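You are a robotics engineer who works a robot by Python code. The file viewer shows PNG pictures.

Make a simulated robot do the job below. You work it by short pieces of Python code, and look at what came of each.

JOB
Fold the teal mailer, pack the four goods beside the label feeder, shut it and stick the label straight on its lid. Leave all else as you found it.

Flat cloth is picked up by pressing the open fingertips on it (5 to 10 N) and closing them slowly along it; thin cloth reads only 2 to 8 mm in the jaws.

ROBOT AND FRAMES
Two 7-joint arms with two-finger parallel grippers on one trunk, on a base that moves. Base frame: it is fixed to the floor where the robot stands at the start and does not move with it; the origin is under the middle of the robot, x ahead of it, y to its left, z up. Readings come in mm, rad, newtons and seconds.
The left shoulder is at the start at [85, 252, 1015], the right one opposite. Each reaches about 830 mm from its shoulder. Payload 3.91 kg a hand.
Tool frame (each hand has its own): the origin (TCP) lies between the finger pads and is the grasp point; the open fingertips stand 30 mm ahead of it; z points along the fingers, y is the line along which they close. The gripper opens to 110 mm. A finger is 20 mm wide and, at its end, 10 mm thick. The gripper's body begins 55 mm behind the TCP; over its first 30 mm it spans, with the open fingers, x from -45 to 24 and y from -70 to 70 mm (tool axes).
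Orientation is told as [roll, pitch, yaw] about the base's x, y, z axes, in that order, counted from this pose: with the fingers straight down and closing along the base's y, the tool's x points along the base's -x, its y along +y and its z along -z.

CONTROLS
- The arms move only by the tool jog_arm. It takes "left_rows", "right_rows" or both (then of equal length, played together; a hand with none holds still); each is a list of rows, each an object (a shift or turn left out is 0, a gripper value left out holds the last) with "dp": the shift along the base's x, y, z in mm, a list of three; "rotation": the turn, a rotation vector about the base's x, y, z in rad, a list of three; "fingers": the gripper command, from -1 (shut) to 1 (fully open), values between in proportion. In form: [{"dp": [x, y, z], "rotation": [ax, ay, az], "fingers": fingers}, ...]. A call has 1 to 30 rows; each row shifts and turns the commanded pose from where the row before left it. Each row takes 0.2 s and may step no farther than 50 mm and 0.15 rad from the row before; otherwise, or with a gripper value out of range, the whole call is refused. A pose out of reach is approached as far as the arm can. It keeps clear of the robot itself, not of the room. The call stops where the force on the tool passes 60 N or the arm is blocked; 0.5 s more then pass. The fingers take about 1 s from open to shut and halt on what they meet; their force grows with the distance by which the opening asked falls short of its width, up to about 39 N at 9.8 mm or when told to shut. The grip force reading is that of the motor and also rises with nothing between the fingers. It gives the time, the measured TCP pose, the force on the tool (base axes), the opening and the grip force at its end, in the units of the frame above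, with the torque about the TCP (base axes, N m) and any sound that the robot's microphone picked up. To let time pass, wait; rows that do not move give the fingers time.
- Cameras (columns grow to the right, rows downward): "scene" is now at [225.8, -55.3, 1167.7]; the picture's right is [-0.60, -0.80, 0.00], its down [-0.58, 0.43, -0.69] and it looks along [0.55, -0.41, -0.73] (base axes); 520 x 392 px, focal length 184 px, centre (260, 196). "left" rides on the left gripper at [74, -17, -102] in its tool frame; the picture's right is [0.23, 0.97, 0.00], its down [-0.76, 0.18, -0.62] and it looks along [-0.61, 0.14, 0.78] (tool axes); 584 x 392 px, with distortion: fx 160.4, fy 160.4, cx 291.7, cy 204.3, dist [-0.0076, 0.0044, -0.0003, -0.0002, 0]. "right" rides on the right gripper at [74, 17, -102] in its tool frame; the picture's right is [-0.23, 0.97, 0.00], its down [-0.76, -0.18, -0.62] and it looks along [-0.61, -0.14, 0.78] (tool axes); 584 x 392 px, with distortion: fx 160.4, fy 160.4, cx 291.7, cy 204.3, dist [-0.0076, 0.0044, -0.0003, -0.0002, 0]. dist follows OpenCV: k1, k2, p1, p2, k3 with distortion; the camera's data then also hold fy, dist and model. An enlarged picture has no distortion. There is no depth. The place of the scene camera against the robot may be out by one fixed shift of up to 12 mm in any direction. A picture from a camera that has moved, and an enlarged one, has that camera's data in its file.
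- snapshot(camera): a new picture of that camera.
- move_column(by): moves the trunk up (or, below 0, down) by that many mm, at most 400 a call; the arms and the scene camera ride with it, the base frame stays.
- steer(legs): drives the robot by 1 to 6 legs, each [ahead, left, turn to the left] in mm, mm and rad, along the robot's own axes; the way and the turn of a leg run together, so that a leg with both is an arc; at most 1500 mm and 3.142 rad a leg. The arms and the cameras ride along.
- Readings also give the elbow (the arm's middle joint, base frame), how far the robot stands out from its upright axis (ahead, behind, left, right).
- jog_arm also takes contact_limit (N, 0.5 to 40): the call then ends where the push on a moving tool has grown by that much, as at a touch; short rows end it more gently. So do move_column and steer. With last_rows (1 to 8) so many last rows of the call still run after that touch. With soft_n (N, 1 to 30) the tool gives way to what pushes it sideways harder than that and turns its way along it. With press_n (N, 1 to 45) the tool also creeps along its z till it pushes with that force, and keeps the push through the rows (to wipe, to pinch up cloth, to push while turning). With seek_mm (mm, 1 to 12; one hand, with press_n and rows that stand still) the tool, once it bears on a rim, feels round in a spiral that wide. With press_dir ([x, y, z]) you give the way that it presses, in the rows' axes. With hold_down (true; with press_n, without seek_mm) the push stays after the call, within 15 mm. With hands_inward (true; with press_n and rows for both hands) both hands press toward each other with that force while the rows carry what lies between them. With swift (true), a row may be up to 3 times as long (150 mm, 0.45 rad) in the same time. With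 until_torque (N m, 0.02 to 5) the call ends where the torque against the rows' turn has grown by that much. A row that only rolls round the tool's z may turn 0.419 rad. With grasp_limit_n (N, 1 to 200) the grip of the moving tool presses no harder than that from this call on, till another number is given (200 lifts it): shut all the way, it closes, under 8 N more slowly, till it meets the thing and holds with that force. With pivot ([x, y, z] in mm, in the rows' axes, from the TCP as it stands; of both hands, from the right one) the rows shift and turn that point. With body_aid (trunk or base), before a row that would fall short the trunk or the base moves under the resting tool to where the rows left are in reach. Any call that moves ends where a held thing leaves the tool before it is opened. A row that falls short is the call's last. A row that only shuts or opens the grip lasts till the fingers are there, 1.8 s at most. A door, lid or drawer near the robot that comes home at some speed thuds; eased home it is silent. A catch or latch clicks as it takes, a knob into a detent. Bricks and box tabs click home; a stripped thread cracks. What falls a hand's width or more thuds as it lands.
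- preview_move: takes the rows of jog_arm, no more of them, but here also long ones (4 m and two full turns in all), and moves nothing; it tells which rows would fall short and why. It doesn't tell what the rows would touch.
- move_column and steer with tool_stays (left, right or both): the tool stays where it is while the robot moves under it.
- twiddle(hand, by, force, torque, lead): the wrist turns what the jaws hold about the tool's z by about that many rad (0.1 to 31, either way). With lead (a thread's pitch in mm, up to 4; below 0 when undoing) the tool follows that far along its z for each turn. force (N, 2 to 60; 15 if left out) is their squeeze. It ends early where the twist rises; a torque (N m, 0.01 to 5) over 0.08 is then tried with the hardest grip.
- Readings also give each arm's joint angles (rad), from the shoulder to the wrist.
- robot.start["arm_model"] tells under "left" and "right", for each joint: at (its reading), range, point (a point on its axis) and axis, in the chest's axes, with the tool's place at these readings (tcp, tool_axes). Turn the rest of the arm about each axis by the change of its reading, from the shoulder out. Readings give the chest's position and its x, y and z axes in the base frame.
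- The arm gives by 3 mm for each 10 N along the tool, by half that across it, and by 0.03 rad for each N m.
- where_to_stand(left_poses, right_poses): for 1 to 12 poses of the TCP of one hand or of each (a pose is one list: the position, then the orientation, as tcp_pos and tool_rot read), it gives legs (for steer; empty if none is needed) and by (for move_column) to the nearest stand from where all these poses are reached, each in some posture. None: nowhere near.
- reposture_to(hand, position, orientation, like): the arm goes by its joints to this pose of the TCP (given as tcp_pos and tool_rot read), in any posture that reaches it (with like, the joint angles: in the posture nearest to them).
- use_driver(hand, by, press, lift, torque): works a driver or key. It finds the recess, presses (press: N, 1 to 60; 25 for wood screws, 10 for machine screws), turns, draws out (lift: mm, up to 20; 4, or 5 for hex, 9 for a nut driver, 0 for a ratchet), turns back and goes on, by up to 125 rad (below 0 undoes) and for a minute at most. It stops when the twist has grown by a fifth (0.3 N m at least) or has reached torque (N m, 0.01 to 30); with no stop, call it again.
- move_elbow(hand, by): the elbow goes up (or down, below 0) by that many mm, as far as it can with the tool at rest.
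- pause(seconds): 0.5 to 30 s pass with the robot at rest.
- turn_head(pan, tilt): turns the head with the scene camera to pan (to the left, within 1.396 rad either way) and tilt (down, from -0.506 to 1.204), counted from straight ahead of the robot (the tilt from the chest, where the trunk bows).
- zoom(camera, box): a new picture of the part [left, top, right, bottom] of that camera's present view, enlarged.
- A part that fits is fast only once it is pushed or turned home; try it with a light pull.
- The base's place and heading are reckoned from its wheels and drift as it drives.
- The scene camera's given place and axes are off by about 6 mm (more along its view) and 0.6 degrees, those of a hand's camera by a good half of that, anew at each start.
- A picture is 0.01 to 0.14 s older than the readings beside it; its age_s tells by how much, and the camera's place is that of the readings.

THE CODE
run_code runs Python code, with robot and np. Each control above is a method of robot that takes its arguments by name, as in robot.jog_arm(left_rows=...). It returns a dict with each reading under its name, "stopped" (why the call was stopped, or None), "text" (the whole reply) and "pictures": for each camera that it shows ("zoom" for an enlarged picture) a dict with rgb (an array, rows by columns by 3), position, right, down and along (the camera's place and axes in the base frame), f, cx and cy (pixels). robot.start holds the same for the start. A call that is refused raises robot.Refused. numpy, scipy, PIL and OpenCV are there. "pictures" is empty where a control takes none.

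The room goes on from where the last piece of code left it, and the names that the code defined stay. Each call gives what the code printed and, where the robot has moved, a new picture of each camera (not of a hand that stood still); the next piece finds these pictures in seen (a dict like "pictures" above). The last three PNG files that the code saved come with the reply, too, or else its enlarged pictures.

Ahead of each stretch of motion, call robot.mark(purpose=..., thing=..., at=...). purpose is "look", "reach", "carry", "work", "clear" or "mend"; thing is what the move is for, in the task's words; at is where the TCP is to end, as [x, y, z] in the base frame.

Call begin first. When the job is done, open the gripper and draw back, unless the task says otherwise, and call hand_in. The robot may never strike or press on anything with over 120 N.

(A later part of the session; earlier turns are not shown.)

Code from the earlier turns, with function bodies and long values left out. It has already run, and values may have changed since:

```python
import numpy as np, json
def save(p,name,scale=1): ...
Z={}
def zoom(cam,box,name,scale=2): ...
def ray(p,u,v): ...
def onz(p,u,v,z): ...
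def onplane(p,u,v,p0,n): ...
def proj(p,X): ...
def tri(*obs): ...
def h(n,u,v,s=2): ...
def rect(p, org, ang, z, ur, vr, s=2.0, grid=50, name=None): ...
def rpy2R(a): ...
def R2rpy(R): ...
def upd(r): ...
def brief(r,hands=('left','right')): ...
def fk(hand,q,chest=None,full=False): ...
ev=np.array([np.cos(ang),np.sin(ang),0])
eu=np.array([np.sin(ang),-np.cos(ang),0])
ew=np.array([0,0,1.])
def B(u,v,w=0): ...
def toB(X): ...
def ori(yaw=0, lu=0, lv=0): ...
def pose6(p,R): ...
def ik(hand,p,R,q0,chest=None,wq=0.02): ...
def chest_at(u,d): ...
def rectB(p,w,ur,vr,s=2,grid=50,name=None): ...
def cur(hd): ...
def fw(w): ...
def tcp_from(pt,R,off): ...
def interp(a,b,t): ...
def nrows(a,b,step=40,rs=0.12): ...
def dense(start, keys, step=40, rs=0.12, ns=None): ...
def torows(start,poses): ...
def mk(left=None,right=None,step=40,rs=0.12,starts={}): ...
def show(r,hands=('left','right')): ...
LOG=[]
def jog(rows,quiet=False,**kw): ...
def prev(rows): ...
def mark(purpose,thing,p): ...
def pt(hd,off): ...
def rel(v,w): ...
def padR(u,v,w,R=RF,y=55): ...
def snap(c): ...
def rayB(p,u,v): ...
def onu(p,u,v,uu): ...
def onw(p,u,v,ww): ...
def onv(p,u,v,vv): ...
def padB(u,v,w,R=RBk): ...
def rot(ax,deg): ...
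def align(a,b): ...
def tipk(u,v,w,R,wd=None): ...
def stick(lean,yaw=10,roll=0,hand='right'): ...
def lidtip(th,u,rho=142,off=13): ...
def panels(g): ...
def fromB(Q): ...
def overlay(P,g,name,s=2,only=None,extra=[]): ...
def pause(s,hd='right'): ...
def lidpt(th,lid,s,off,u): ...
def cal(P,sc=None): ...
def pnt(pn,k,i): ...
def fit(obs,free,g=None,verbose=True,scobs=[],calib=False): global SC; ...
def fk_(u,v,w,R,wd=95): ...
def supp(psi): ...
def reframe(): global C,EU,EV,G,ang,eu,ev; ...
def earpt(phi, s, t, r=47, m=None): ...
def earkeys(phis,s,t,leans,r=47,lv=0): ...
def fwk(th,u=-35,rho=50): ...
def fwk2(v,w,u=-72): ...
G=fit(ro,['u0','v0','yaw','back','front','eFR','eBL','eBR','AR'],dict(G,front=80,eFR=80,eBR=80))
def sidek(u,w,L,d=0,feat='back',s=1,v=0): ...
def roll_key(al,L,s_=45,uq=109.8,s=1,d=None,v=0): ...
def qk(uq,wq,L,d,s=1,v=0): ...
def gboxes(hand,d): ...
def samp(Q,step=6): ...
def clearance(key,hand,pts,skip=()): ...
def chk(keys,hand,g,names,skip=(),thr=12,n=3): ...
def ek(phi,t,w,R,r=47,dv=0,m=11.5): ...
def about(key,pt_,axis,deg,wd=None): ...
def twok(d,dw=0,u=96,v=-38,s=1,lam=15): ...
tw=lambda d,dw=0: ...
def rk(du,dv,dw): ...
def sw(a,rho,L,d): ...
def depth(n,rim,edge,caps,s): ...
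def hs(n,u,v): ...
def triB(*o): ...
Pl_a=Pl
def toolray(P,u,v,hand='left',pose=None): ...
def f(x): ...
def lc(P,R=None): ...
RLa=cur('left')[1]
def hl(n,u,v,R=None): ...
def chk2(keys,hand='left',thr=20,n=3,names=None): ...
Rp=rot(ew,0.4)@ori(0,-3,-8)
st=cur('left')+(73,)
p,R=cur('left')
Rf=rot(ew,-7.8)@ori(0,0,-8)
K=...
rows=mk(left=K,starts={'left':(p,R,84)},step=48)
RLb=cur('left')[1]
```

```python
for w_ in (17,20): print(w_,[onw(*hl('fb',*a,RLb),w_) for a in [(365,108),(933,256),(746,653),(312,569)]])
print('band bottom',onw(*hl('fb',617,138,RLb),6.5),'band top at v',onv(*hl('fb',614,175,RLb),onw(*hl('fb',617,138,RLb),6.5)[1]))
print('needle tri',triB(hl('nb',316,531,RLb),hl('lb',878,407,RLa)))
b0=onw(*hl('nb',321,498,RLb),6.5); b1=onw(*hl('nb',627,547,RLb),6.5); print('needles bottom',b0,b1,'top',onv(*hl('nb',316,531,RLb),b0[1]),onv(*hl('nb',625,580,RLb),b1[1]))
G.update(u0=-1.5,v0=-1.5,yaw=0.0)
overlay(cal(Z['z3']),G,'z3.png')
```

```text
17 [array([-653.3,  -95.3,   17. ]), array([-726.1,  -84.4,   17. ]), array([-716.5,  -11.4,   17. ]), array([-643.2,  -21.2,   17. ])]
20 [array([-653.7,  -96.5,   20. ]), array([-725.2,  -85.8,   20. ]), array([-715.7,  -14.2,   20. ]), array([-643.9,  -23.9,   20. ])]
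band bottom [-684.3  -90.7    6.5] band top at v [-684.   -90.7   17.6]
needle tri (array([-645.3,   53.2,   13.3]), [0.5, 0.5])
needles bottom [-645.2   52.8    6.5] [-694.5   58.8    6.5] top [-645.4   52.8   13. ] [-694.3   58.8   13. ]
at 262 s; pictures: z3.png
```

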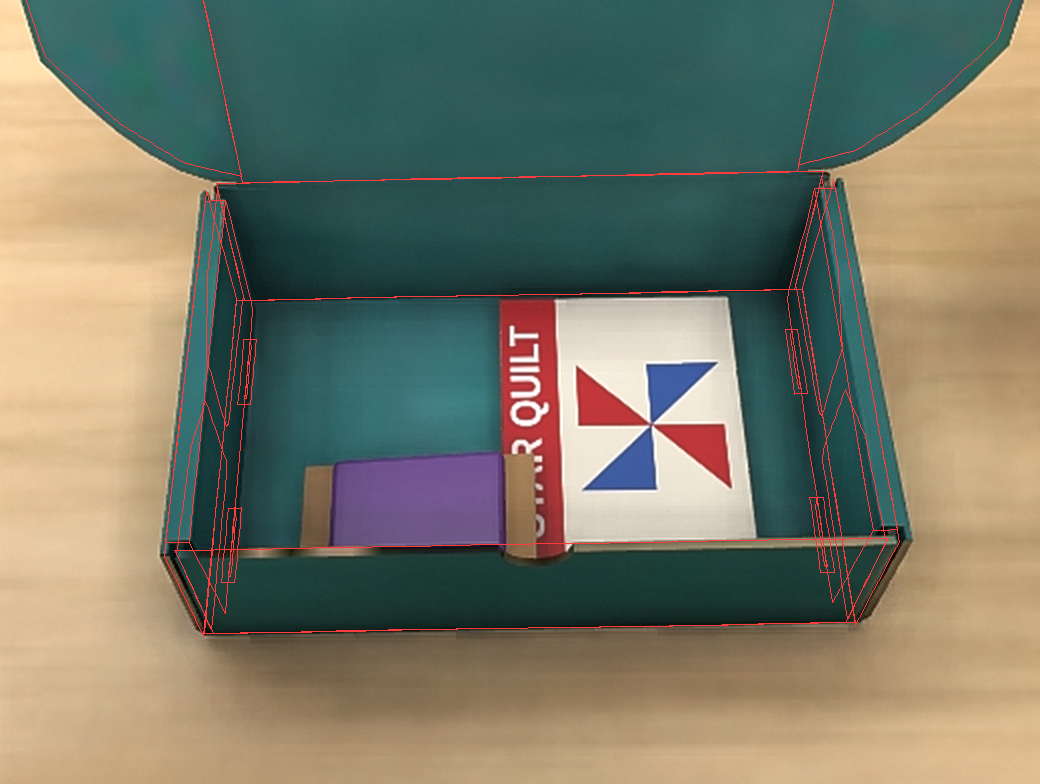

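```python
K=[tipk(-684,-54,24,Rf,94),tipk(-684.7,-53.3,10.2,Rf,92)]
r=jog(mk(left=K,starts={'left':cur('left')+(96,)},step=20))
r=jog({'left_rows':[{'fingers':fw(68)},{}]})
p,R=cur('left')
mark('carry','fabric bundle',tipk(38,10,10,Rp)[0])
K=[(p+ew*12,R,68),tipk(-672,-72,48,R,68)]
r=jog(mk(left=K,starts={'left':(p,R,68)}))
z=zoom('left',[200,110,390,240],'z1')
```

```text
t 263.0 stopped: None {}
  left tcpB [-682.8  -56.5   40.3] tipB [-682.5  -52.4   10.6] F_uvw [-0.2  0.8  0.3] T [ 0.02 -0.    0.04] w 91.8 g 0.1 q [ 1.7   1.66 -1.55  1.46  1.67 -1.17 -0.35]
  TEXT: ["left joints allow a turn about the tool's z of: [2.618, -3.316]"]
t 263.8 stopped: None {}
  left tcpB [-682.9  -56.5   40.5] tipB [-682.6  -52.4   10.8] F_uvw [-0.3 -0.2 -0.5] T [0.02 0.06 0.01] w 73.7 g 23.4 q [ 1.7   1.66 -1.55  1.46  1.67 -1.17 -0.35]
  TEXT: ['left_mean force: [0.01, 0.21, 0.06]', 'right_mean force: [0.44, -0.17, -0.01]', "left joints allow a turn about the tool's z of: [2.618, -3.316]"]
t 264.8 stopped: None {}
  left tcpB [-673.   -75.9   76.5] tipB [-672.6  -71.8   46.8] F_uvw [-0.8 -0.3 -0.9] T [-0.02 -0.01  0.  ] w 73.7 g 23.8 q [ 1.75  1.75 -1.49  1.58  1.65 -1.26 -0.31]
  TEXT: ["left joints allow a turn about the tool's z of: [2.618, -3.316]"]
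at 265 s; pictures: scene, left, z1.png
```

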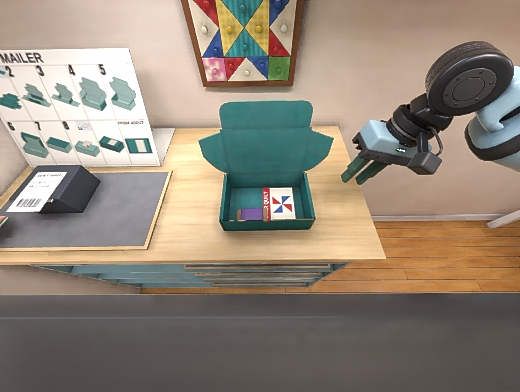

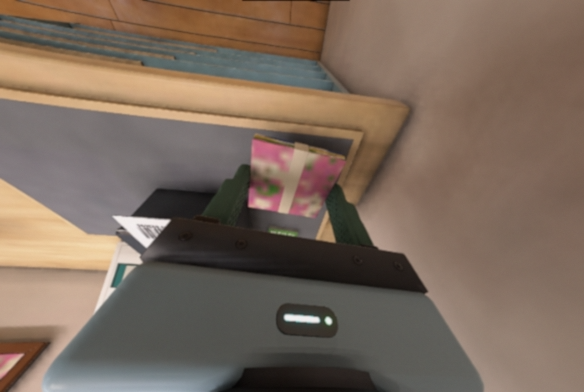

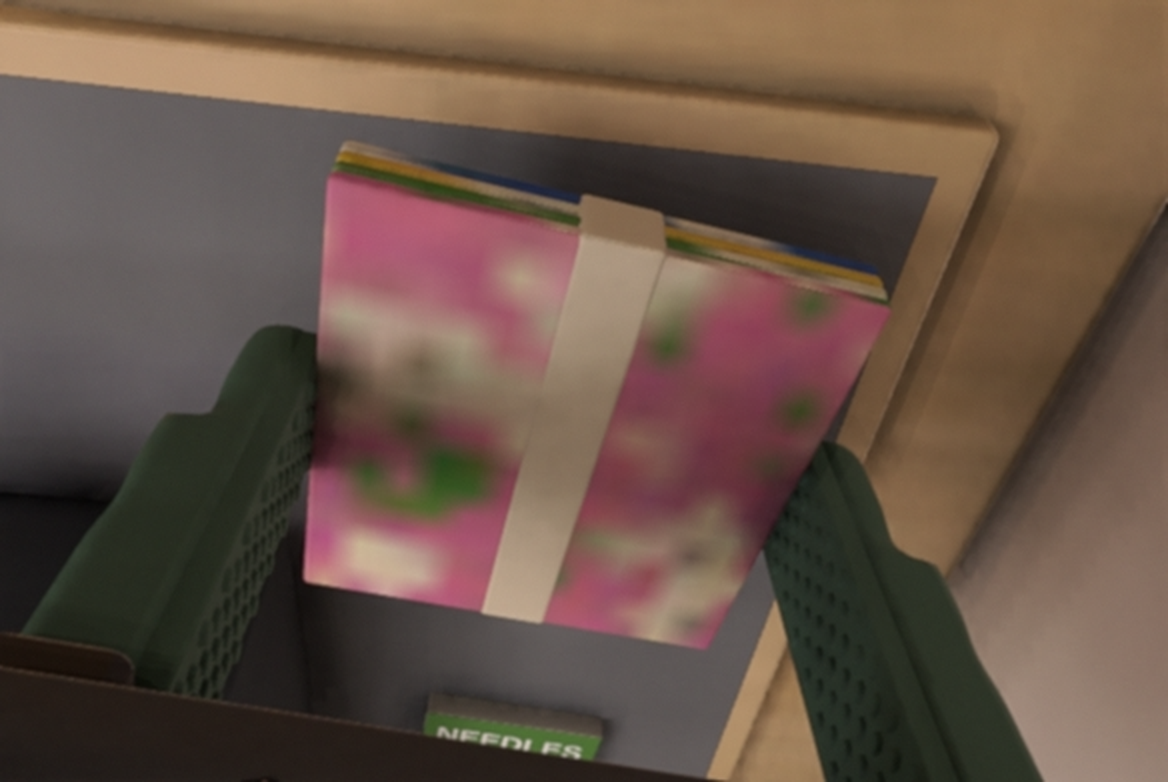

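```python
print('ribbon end',onw(*hs('z3',533,455),10),'booklet',onw(*hs('z3',499,300),6.7),onw(*hs('z3',728,296),6.7))
Rp=ori(0,0,-8)
K=[tipk(-630,-88,58,rot(ew,-7)@ori(0,0,-8),68),tipk(-460,-86,76,rot(ew,-5)@ori(0,0,-7),68),tipk(-250,-42,96,rot(ew,-2)@ori(0,0,-6),68),tipk(0,4,98,Rp,68),tipk(37,12,84,Rp,68),tipk(39,13,55,Rp,68),tipk(39,13,19,Rp,68)]
st=cur('left')+(68,)
chk([(k[0],k[1],79) for k in [st]+K],'left',G,['lid','dL','dR','back','front','spR','inR'],thr=10); chk2([st]+K)
rows=mk(left=K,starts={'left':st},step=48); prev(rows)
r=jog(rows)
z=zoom('left',[180,90,410,240],'z1')
```

```text
ribbon end [ 1.5 -8.5 10. ] booklet [-9.2 59.4  6.7] [76.4 59.2  6.7]
7 [39. 13. 19.] {'spR': (5.5, 'F-'), 'inR': (5.5, 'F-')}
{'left_rows': 19} every row is in reach
t 269.1 stopped: None {}
  left tcpB [38.3  9.1 48.5] tipB [38.5 13.4 18.8] F_uvw [0.5 0.  0.3] T [-0.    0.01 -0.06] w 73.7 g 23.2 q [ 1.81  0.12 -1.59  1.7   1.24 -1.55  1.59]
  TEXT: ["left joints allow a turn about the tool's z of: [4.538, -1.745]"]
at 269 s; pictures: scene, left, z1.png
```

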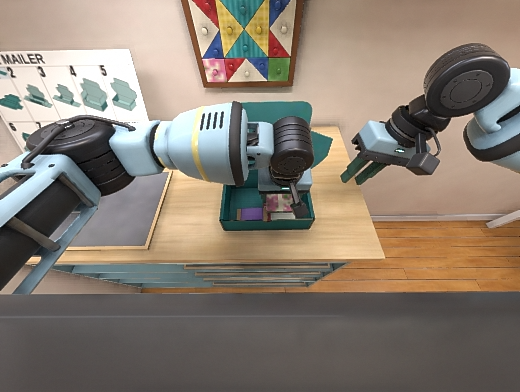

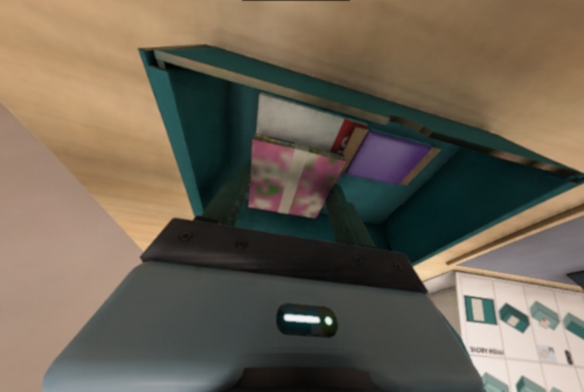

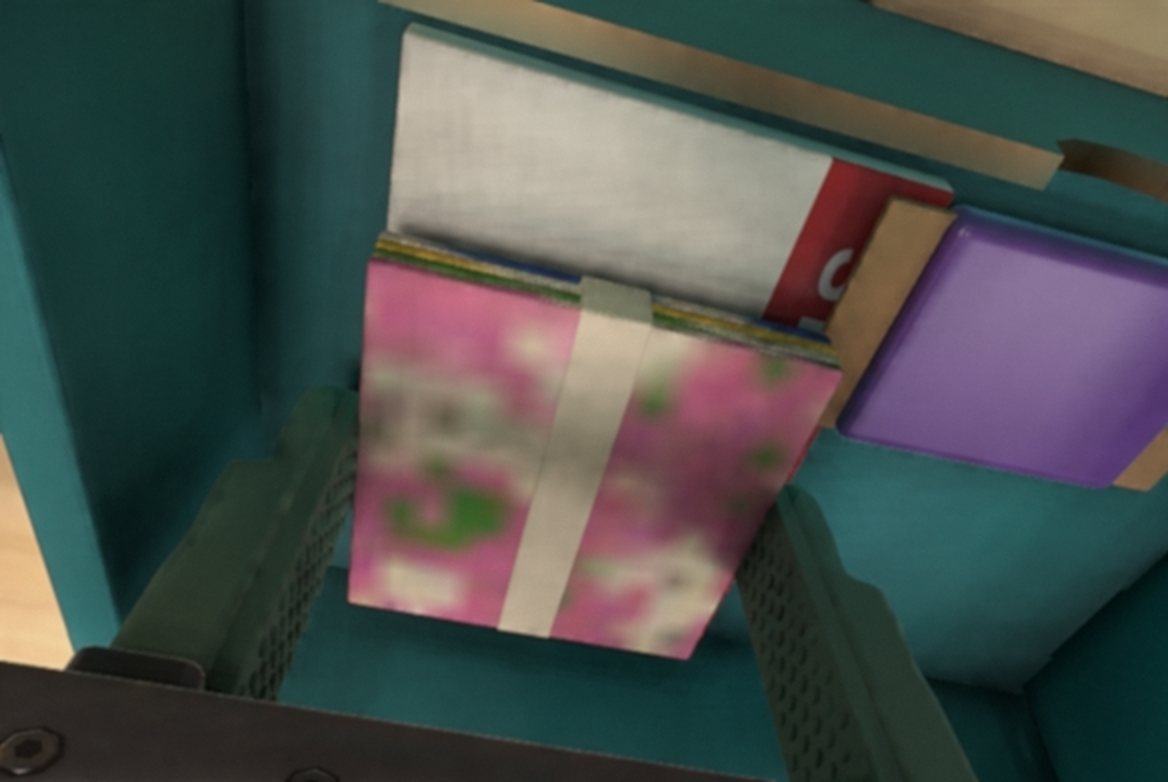

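```python
r=jog({'left_rows':[{'dp':list(eu*1.2-ew*3)},{'dp':list(-ew*3)},{'dp':list(-ew*3)},{'dp':list(-ew*2)}]},contact_limit=2.5)
p,R=cur('left')
Rn=rot(ew,-7)@ori(0,0,-6)
K=[(p+ew*30-eu*2,R,79),tipk(34,10,84,ori(0,0,-7),79),tipk(-40,-15,100,ori(0,0,-6),76),tipk(-440,-10,122,rot(ew,-4)@ori(0,0,-6),68),tipk(-620,30,122,Rn,64),tipk(-668,62,108,Rn,64),tipk(-668,88,60,Rn,64)]
chk([(p,R,79)]+K,'left',G,['lid','dL','dR','back','front','spR','inR','spL'],thr=8); chk2([(p,R,79)]+K+[tipk(-666,94,8,Rn,62)],thr=25)
rows=mk(left=K,starts={'left':(p,R,79)},step=48); rows['left_rows']=[{'fingers':fw(79)}]+rows['left_rows']
r_=robot.preview_move(**mk(left=K+[tipk(-666,94,8,Rn,62)],starts={'left':(p,R,79)},step=150)); print(r_['text'])
```

```text
t 270.5 stopped: stopped in row 4 (left hand): the force on the tool changed by as much as was asked; the commanded pose now lies on the row's line, as far along as the tool got {}
  left tcpB [40.7  9.  43.6] tipB [40.9 13.3 13.9] F_uvw [-0.5 -0.1  0.2] T [-0.01 -0.    0.02] w 73.7 g 24.0 q [ 1.8   0.12 -1.59  1.69  1.23 -1.55  1.59]
  TEXT: ["left joints allow a turn about the tool's z of: [4.538, -1.745]", "stopped in row 4 (left hand): the force on the tool changed by as much as was asked; the commanded pose now lies on the row's line, as far along as the tool got"]
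1 [39. 13. 44.] {'spR': (4.5, 'F-'), 'inR': (4.5, 'F-')}
7 [-668.   88.   60.] {'feedtop': (11.6, 'f-'), 'feedL': (11.1, 'f-')}
8 [-666.   94.    8.] {'feedtop': (5.4, 'F-'), 'feedL': (4.5, 'F-'), 'label': (10.9, 'body')}
every row is in reach
at 270 s; pictures: scene, left
```

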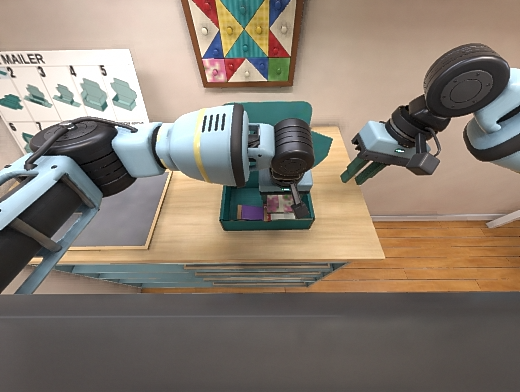

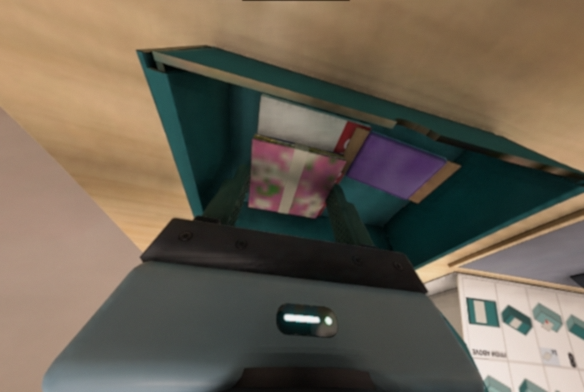

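```python
z=zoom('left',[280,100,480,230],'z1')
z=zoom('scene',[220,185,320,235],'z3')
```

```text
at 270 s; pictures: z1.png, z3.png
```

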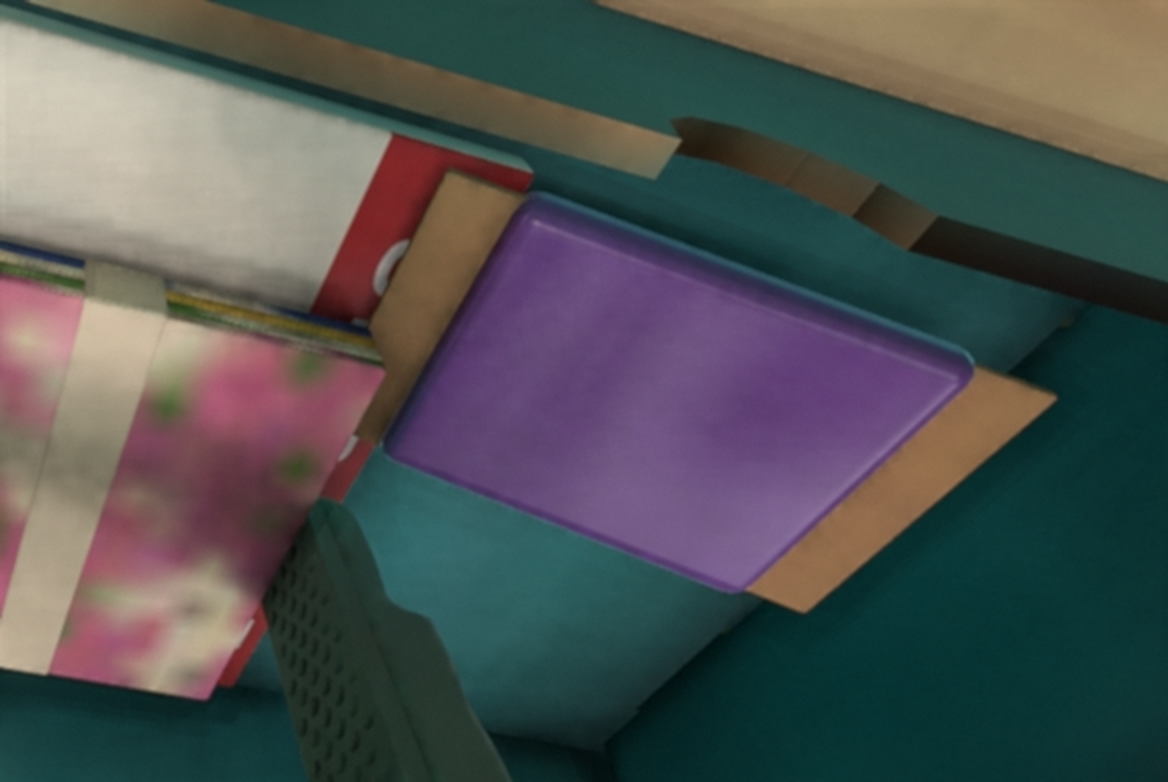

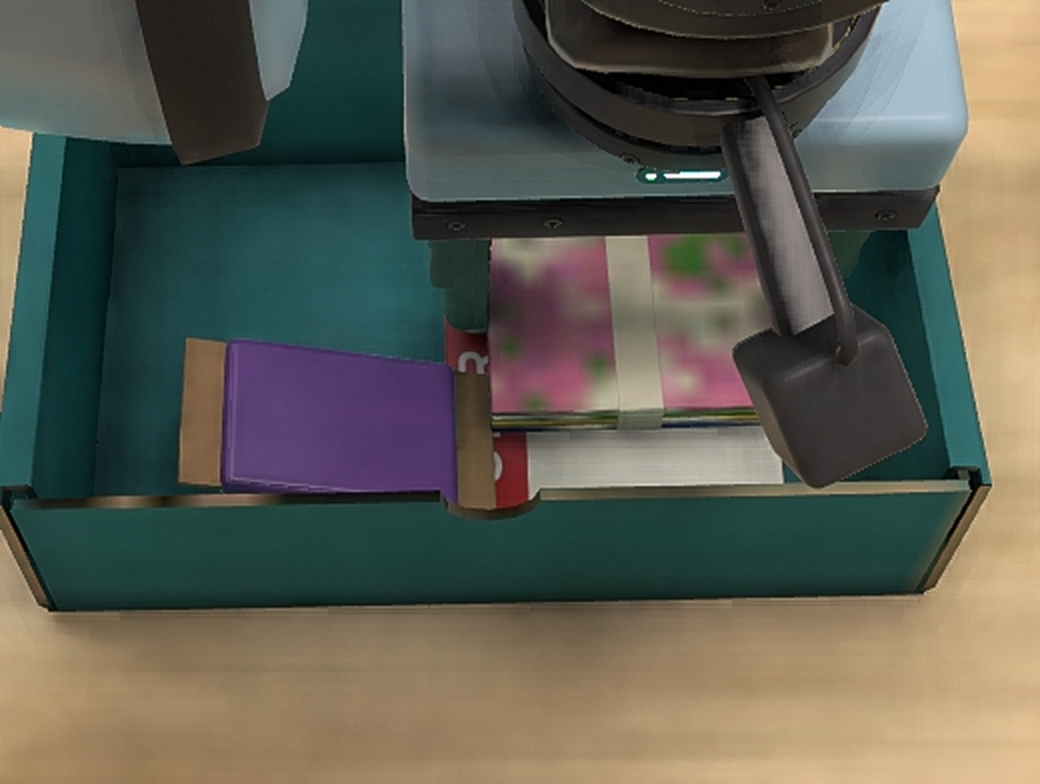

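```python
mark('carry','fabric bundle',cur('left')[0]+eu*2-ew*3)
r=jog({'left_rows':[{'dp':list(eu*2.2+ev*2)},{'dp':list(-ew*2)},{'dp':list(-ew*1.5)}]},contact_limit=4)
z=zoom('left',[280,100,480,230],'z1')
```

```text
t 271.6 stopped: None {}
  left tcpB [41.1 11.2 42. ] tipB [41.2 15.4 12.3] F_uvw [0.6 0.4 2.2] T [-0.07  0.07  0.01] w 73.7 g 23.3 q [ 1.8   0.11 -1.59  1.67  1.23 -1.55  1.58]
  TEXT: ["left joints allow a turn about the tool's z of: [4.538, -1.745]"]
at 272 s; pictures: scene, z1.png
```

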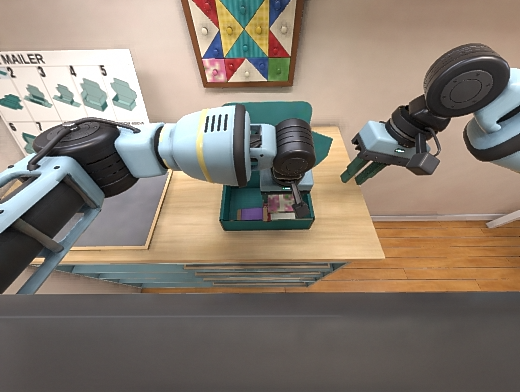

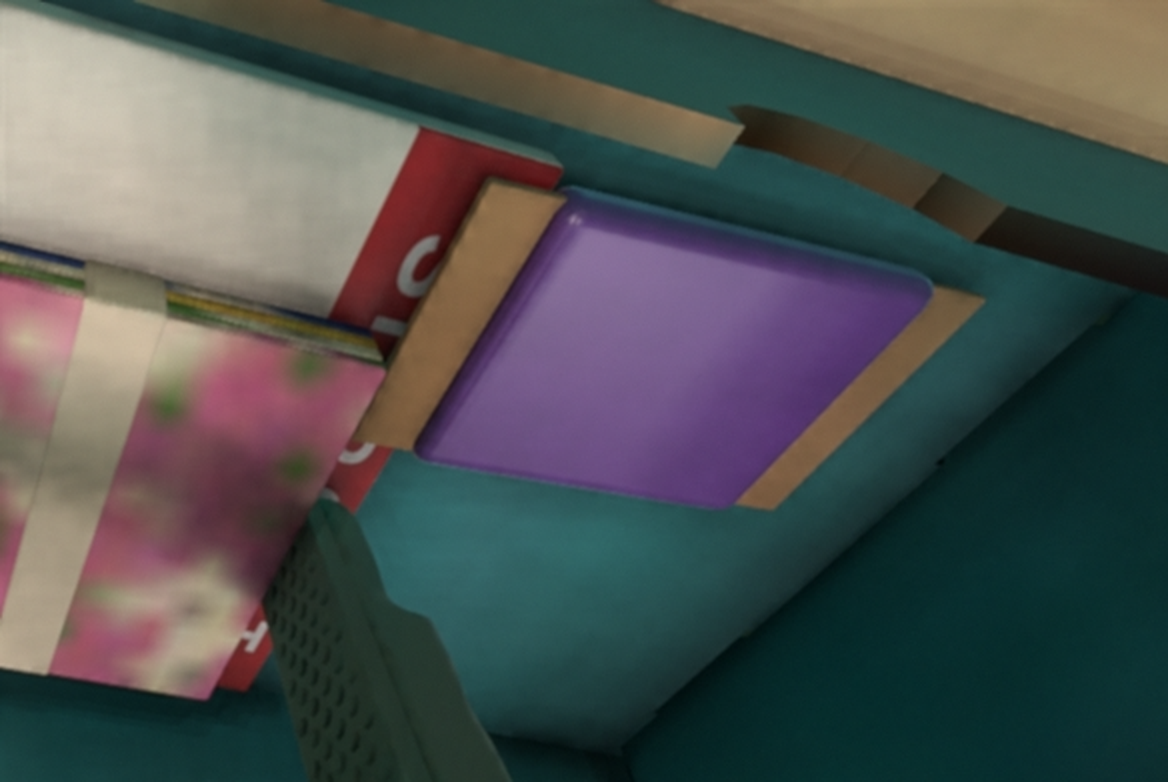

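```python
p,R=cur('left')
K=[(p+ew*30-eu*1.5,R,78),tipk(35,11,84,ori(0,0,-7),78),tipk(-40,-15,100,ori(0,0,-6),76),tipk(-440,-10,122,rot(ew,-4)@ori(0,0,-6),68),tipk(-620,30,122,Rn,64),tipk(-670,62,108,Rn,64),tipk(-670,86,62,Rn,64)]
rows=mk(left=K,starts={'left':(p,R,78)},step=48); rows['left_rows']=[{'fingers':fw(78)}]+rows['left_rows']
mark('reach','needle pack',tipk(-666,94,8,Rn)[0])
r=jog(rows)
RLc=cur('left')[1]; Pl_c=snap('left')
z=zoom('left',[190,80,390,235],'nb')
z=zoom('scene',[200,150,330,250],'z3')
```

```text
t 276.6 stopped: None {}
  left tcpB [-669.6   81.6   89. ] tipB [-669.2   84.7   59.2] F_uvw [ 0.2 -0.  -0.4] T [0.01 0.   0.  ] w 64.0 g 0.0 q [ 1.76  1.21 -1.3   0.95  1.51 -1.47 -0.39]
  TEXT: ["left joints allow a turn about the tool's z of: [2.618, -3.316]"]
at 277 s; pictures: scene, left, nb.png, z3.png
```

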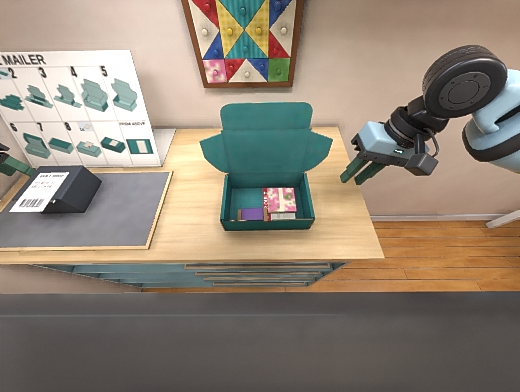

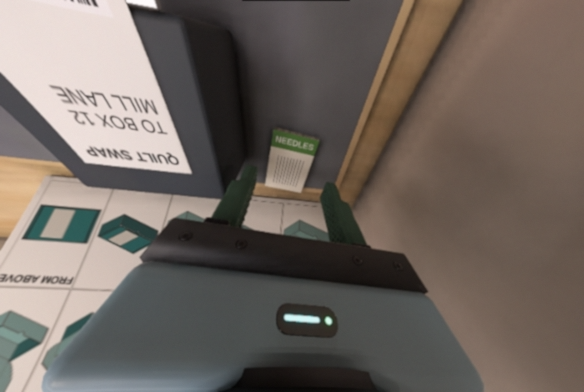

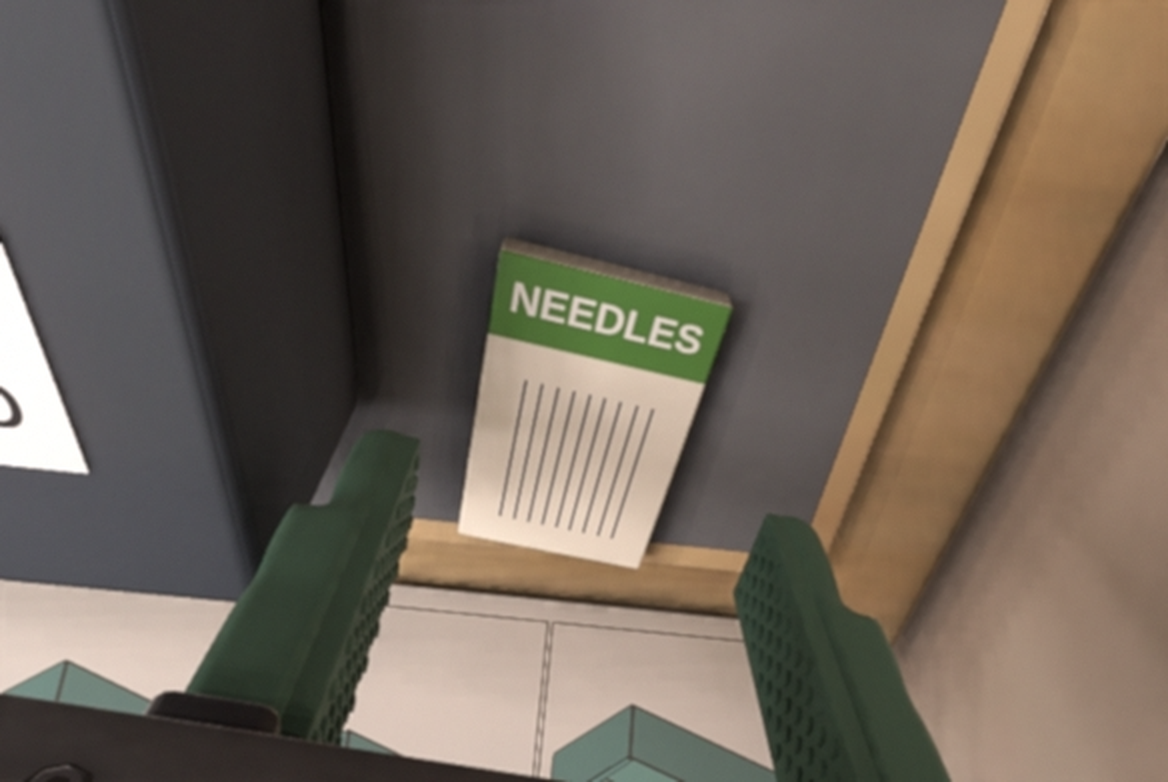

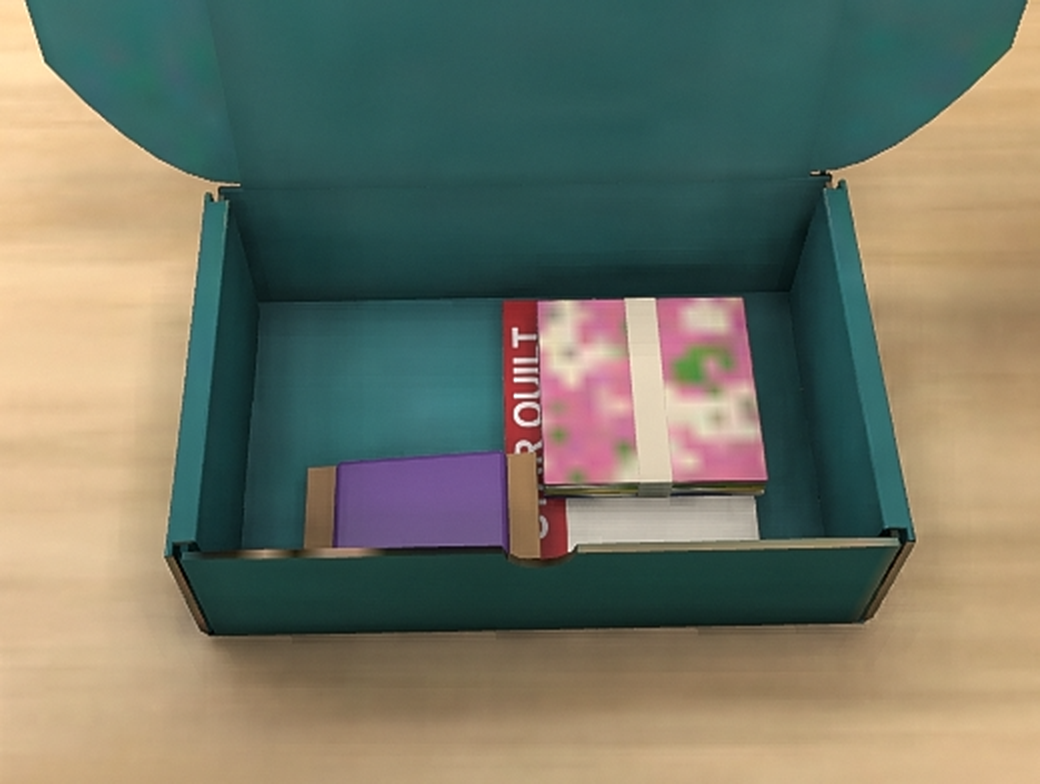

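```python
cs=np.array([onw(*hl('nb',*a,RLc),13) for a in [(501,248),(731,308),(638,568),(458,532)]]); print(cs,cs.mean(0))
d_=cs[3]+cs[2]-cs[0]-cs[1]; print(np.degrees(np.arctan2(-d_[0],d_[1])))
b=onw(*hl('nb',356,400,RLc),6.5); print('feeder bottom back-left',b,onw(*hl('nb',320,0,RLc),6.5))
print('feeder top edge',onu(*hl('nb',240,560,RLc),b[0]+1),onu(*hl('nb',125,10,RLc),b[0]+1))
print('card foot',onw(*hl('nb',400,585,RLc),0),onw(*hl('nb',740,617,RLc),0))
for w_ in (78,80,82): print(w_,'label back-left',onw(*hl('nb',88,472,RLc),w_),'front-left',onw(*hl('lb',751,382,RLa),w_),'front-right',onw(*hl('lb',172,323,RLa),w_),'left edge',onw(*hl('nb',2,243,RLc),w_))
z=zoom('left',[0,0,230,200],'lb2')
```

```text
[[-647.5   52.4   13. ]
 [-696.3   59.3   13. ]
 [-686.9  132.7   13. ]
 [-637.8  126.2   13. ]] [-667.125   92.65    13.   ]
-7.393132019714057
feeder bottom back-left [-612.7   94.     6.5] [-614.3   16.5    6.5]
feeder top edge [-611.7   83.1   80.5] [-611.7   10.    74.1]
card foot [-617.9  158.9    0. ] [-722.9  159.3    0. ]
78 label back-left [-590.2   69.9   78. ] front-left [-592.5  -41.3   78. ] front-right [-515.  -42.   78.] left edge [-590.7   35.5   78. ]
80 label back-left [-591.6   68.4   80. ] front-left [-591.8  -44.1   80. ] front-right [-515.8  -44.8   80. ] left edge [-592.1   34.7   80. ]
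82 label back-left [-592.9   66.9   82. ] front-left [-591.1  -46.9   82. ] front-right [-516.6  -47.5   82. ] left edge [-593.5   33.8   82. ]
at 277 s; pictures: lb2.png
```

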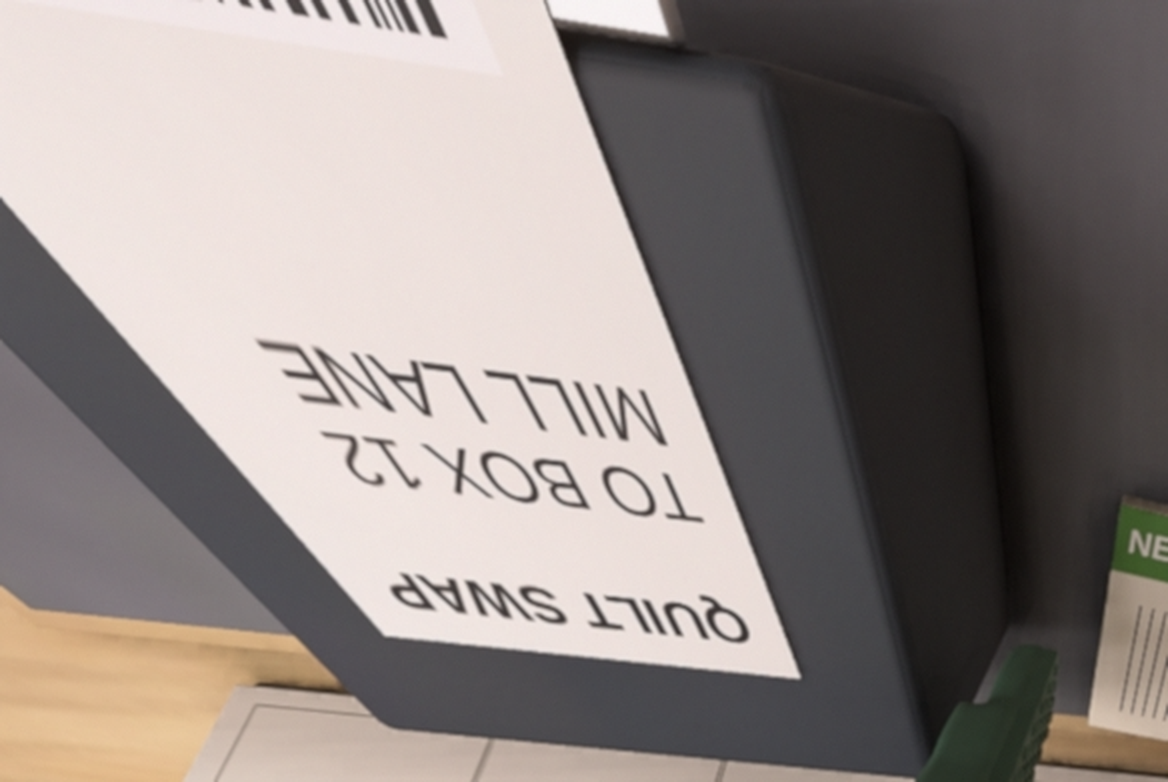

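```python
Rn=rot(ew,-7.4)@ori(0,0,-6)
K=[tipk(-668,91,34,Rn,62),tipk(-667.5,92,13.5,Rn,62)]
r=jog(mk(left=K,starts={'left':cur('left')+(64,)},step=25),quiet=True)
r=jog({'left_rows':[{'dp':[0,0,-3.0]}]*3},contact_limit=3)
z=zoom('left',[200,110,390,240],'z1')
```

```text
t 279.1 stopped: stopped in row 3 (left hand): the force on the tool changed by as much as was asked; the commanded pose now lies on the row's line, as far along as the tool got {}
  left tcpB [-668.7   89.4   37.7] tipB [-668.4   92.4    7.9] F_uvw [-0.5 -0.2 -0.5] T [-0.02  0.03 -0.01] w 62.2 g 0.0 q [ 1.74  1.16 -1.4   0.88  1.58 -1.35 -0.42]
  TEXT: ["left joints allow a turn about the tool's z of: [2.443, -3.316]", "stopped in row 3 (left hand): the force on the tool changed by as much as was asked; the commanded pose now lies on the row's line, as far along as the tool got"]
at 279 s; pictures: scene, left, z1.png
```

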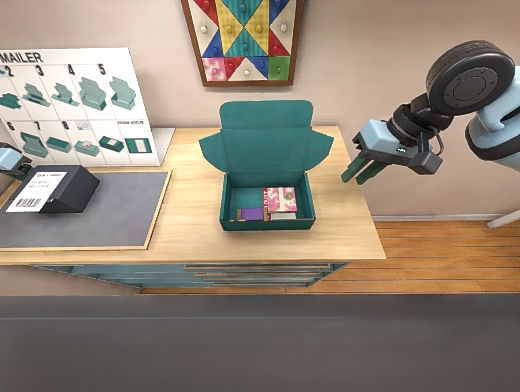

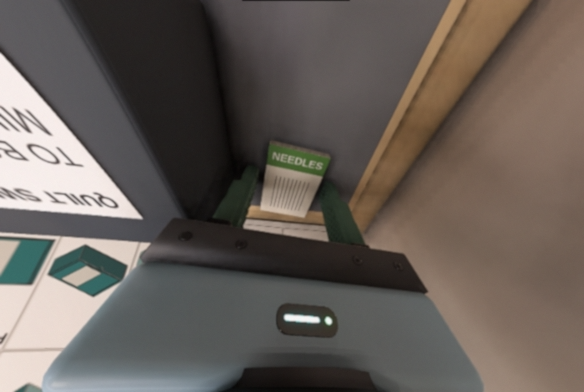

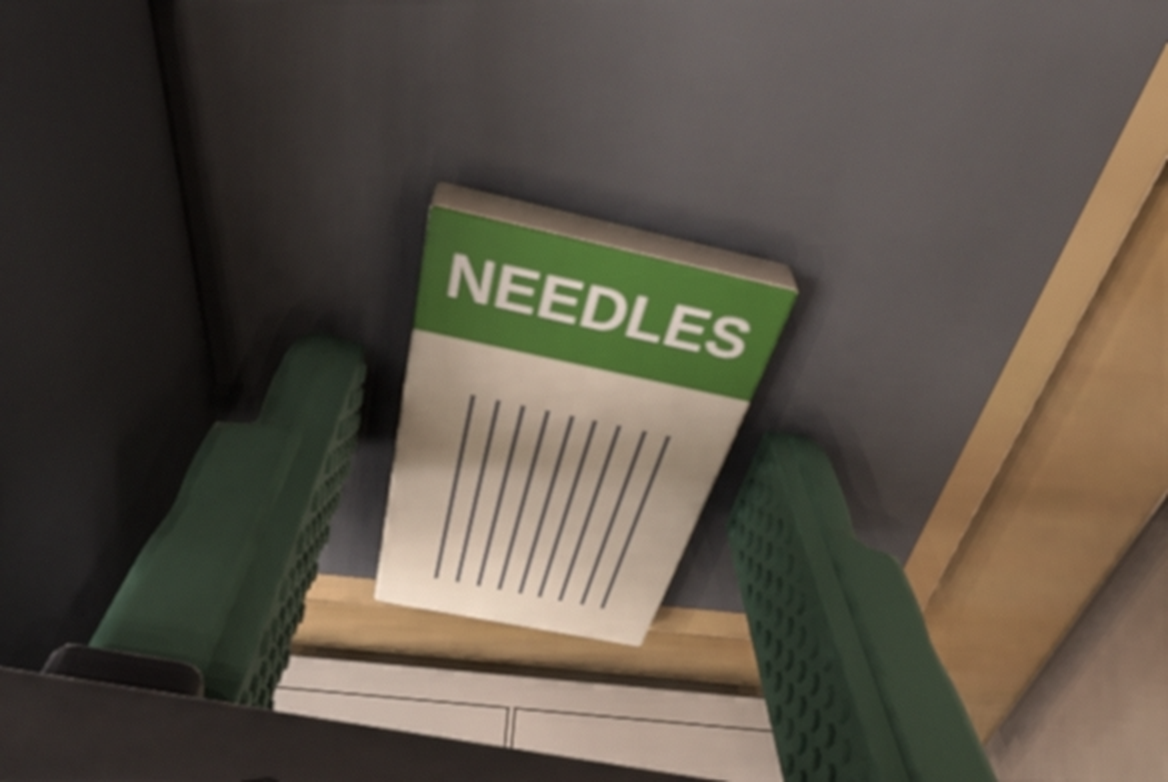

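```python
r=jog({'left_rows':[{'dp':list(ew*0.7+eu*0.7),'fingers':fw(54)},{'fingers':fw(43.5)},{}]},quiet=True)
p,R=cur('left')
Rp=ori(0,0,-6)
mark('carry','needle pack',tipk(41,15,19,Rp)[0])
K=[(p+ew*14,R,43.5),tipk(-670,80,60,R,43.5),tipk(-664,55,104,R,43.5)]
r=jog(mk(left=K,starts={'left':(p,R,43.5)},step=30))
z=zoom('left',[200,110,390,240],'z1')
```

```text
t 281.4 stopped: None {}
  left tcpB [-665.5   51.2  133.9] tipB [-665.2   54.2  104.1] F_uvw [ 0.6 -0.3  0.2] T [ 0.03 -0.02  0.02] w 49.3 g 23.0 q [ 1.86  1.33 -1.34  1.13  1.53 -1.54 -0.32]
  TEXT: ["left joints allow a turn about the tool's z of: [2.618, -3.316]"]
at 281 s; pictures: scene, left, z1.png
```

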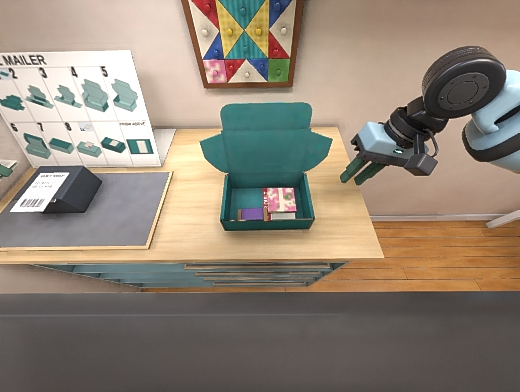

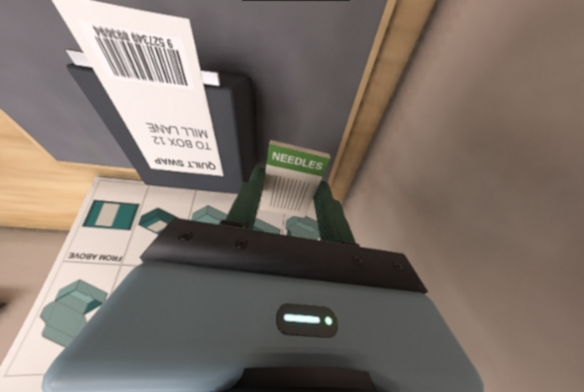

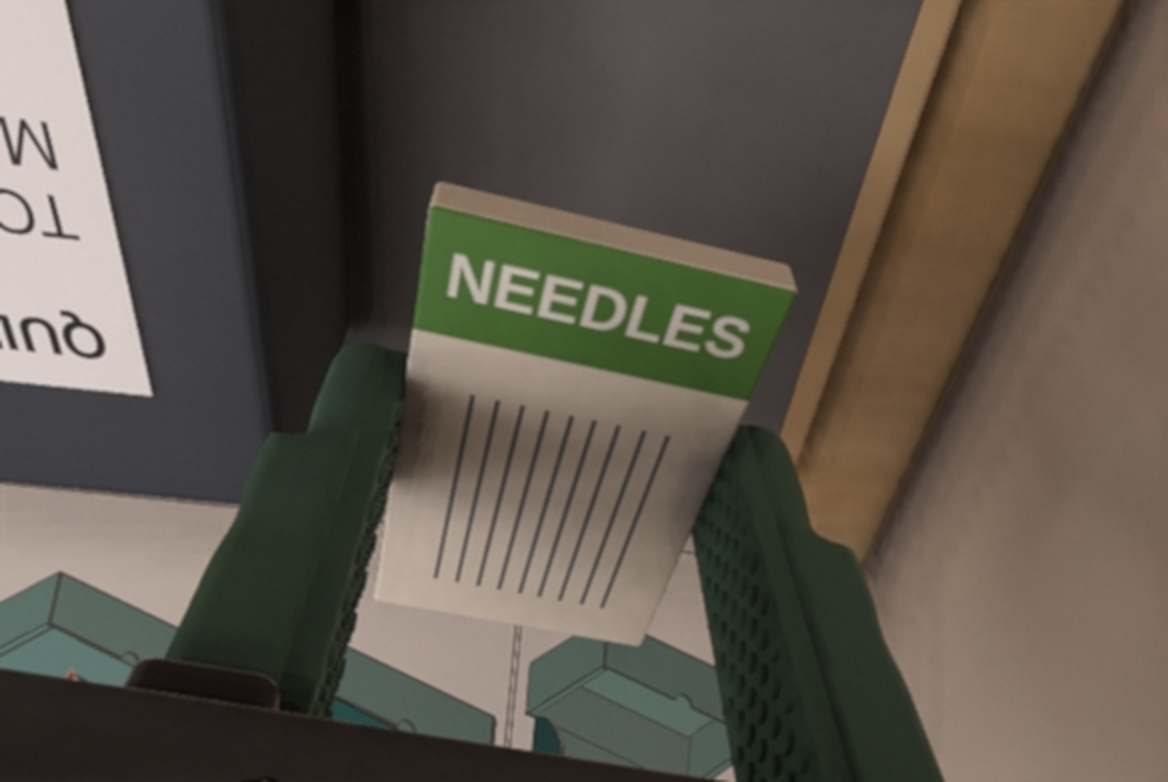

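```python
RLd=cur('left')[1]; z=zoom('left',[40,0,260,190],'lb3')
K=[tipk(-600,25,116,rot(ew,-6)@ori(0,0,-6),43.5),tipk(-440,-8,116,rot(ew,-4)@ori(0,0,-6),43.5),tipk(-170,-15,102,rot(ew,-1)@ori(0,0,-6),43.5),tipk(10,6,92,Rp,43.5),tipk(40,14,68,Rp,43.5),tipk(41,15,26,Rp,43.5)]
st=cur('left')+(43.5,)
chk([(k[0],k[1],56) for k in [st]+K],'left',G,['lid','dL','dR','back','front','spR','inR','spL'],thr=10); chk2([st]+K)
rows=mk(left=K,starts={'left':st},step=48); prev(rows)
r=jog(rows)
r=jog({'left_rows':[{'dp':[0,0,-3.0]}]*3},contact_limit=2.5)
z=zoom('left',[180,90,410,240],'z1')
```

```text
{'left_rows': 18} every row is in reach
t 285.5 stopped: None {}
  left tcpB [44.6  9.7 57. ] tipB [44.6 12.9 27.2] F_uvw [ 0.1 -0.8 -0.2] T [ 0.04 -0.02 -0.03] w 49.3 g 23.2 q [ 1.8   0.09 -1.57  1.64  1.28 -1.57  1.55]
  TEXT: ["left joints allow a turn about the tool's z of: [4.538, -1.745]"]
t 286.7 stopped: stopped in row 3 (left hand): the force on the tool changed by as much as was asked; the commanded pose now lies on the row's line, as far along as the tool got {}
  left tcpB [42.6 11.6 49.8] tipB [42.6 14.8 20. ] F_uvw [ 0.1 -0.7  0.4] T [0.01 0.01 0.07] w 49.3 g 22.2 q [ 1.79  0.1  -1.57  1.64  1.27 -1.56  1.55]
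  TEXT: ["left joints allow a turn about the tool's z of: [4.538, -1.745]", "stopped in row 3 (left hand): the force on the tool changed by as much as was asked; the commanded pose now lies on the row's line, as far along as the tool got"]
at 287 s; pictures: scene, left, lb3.png, z1.png
```

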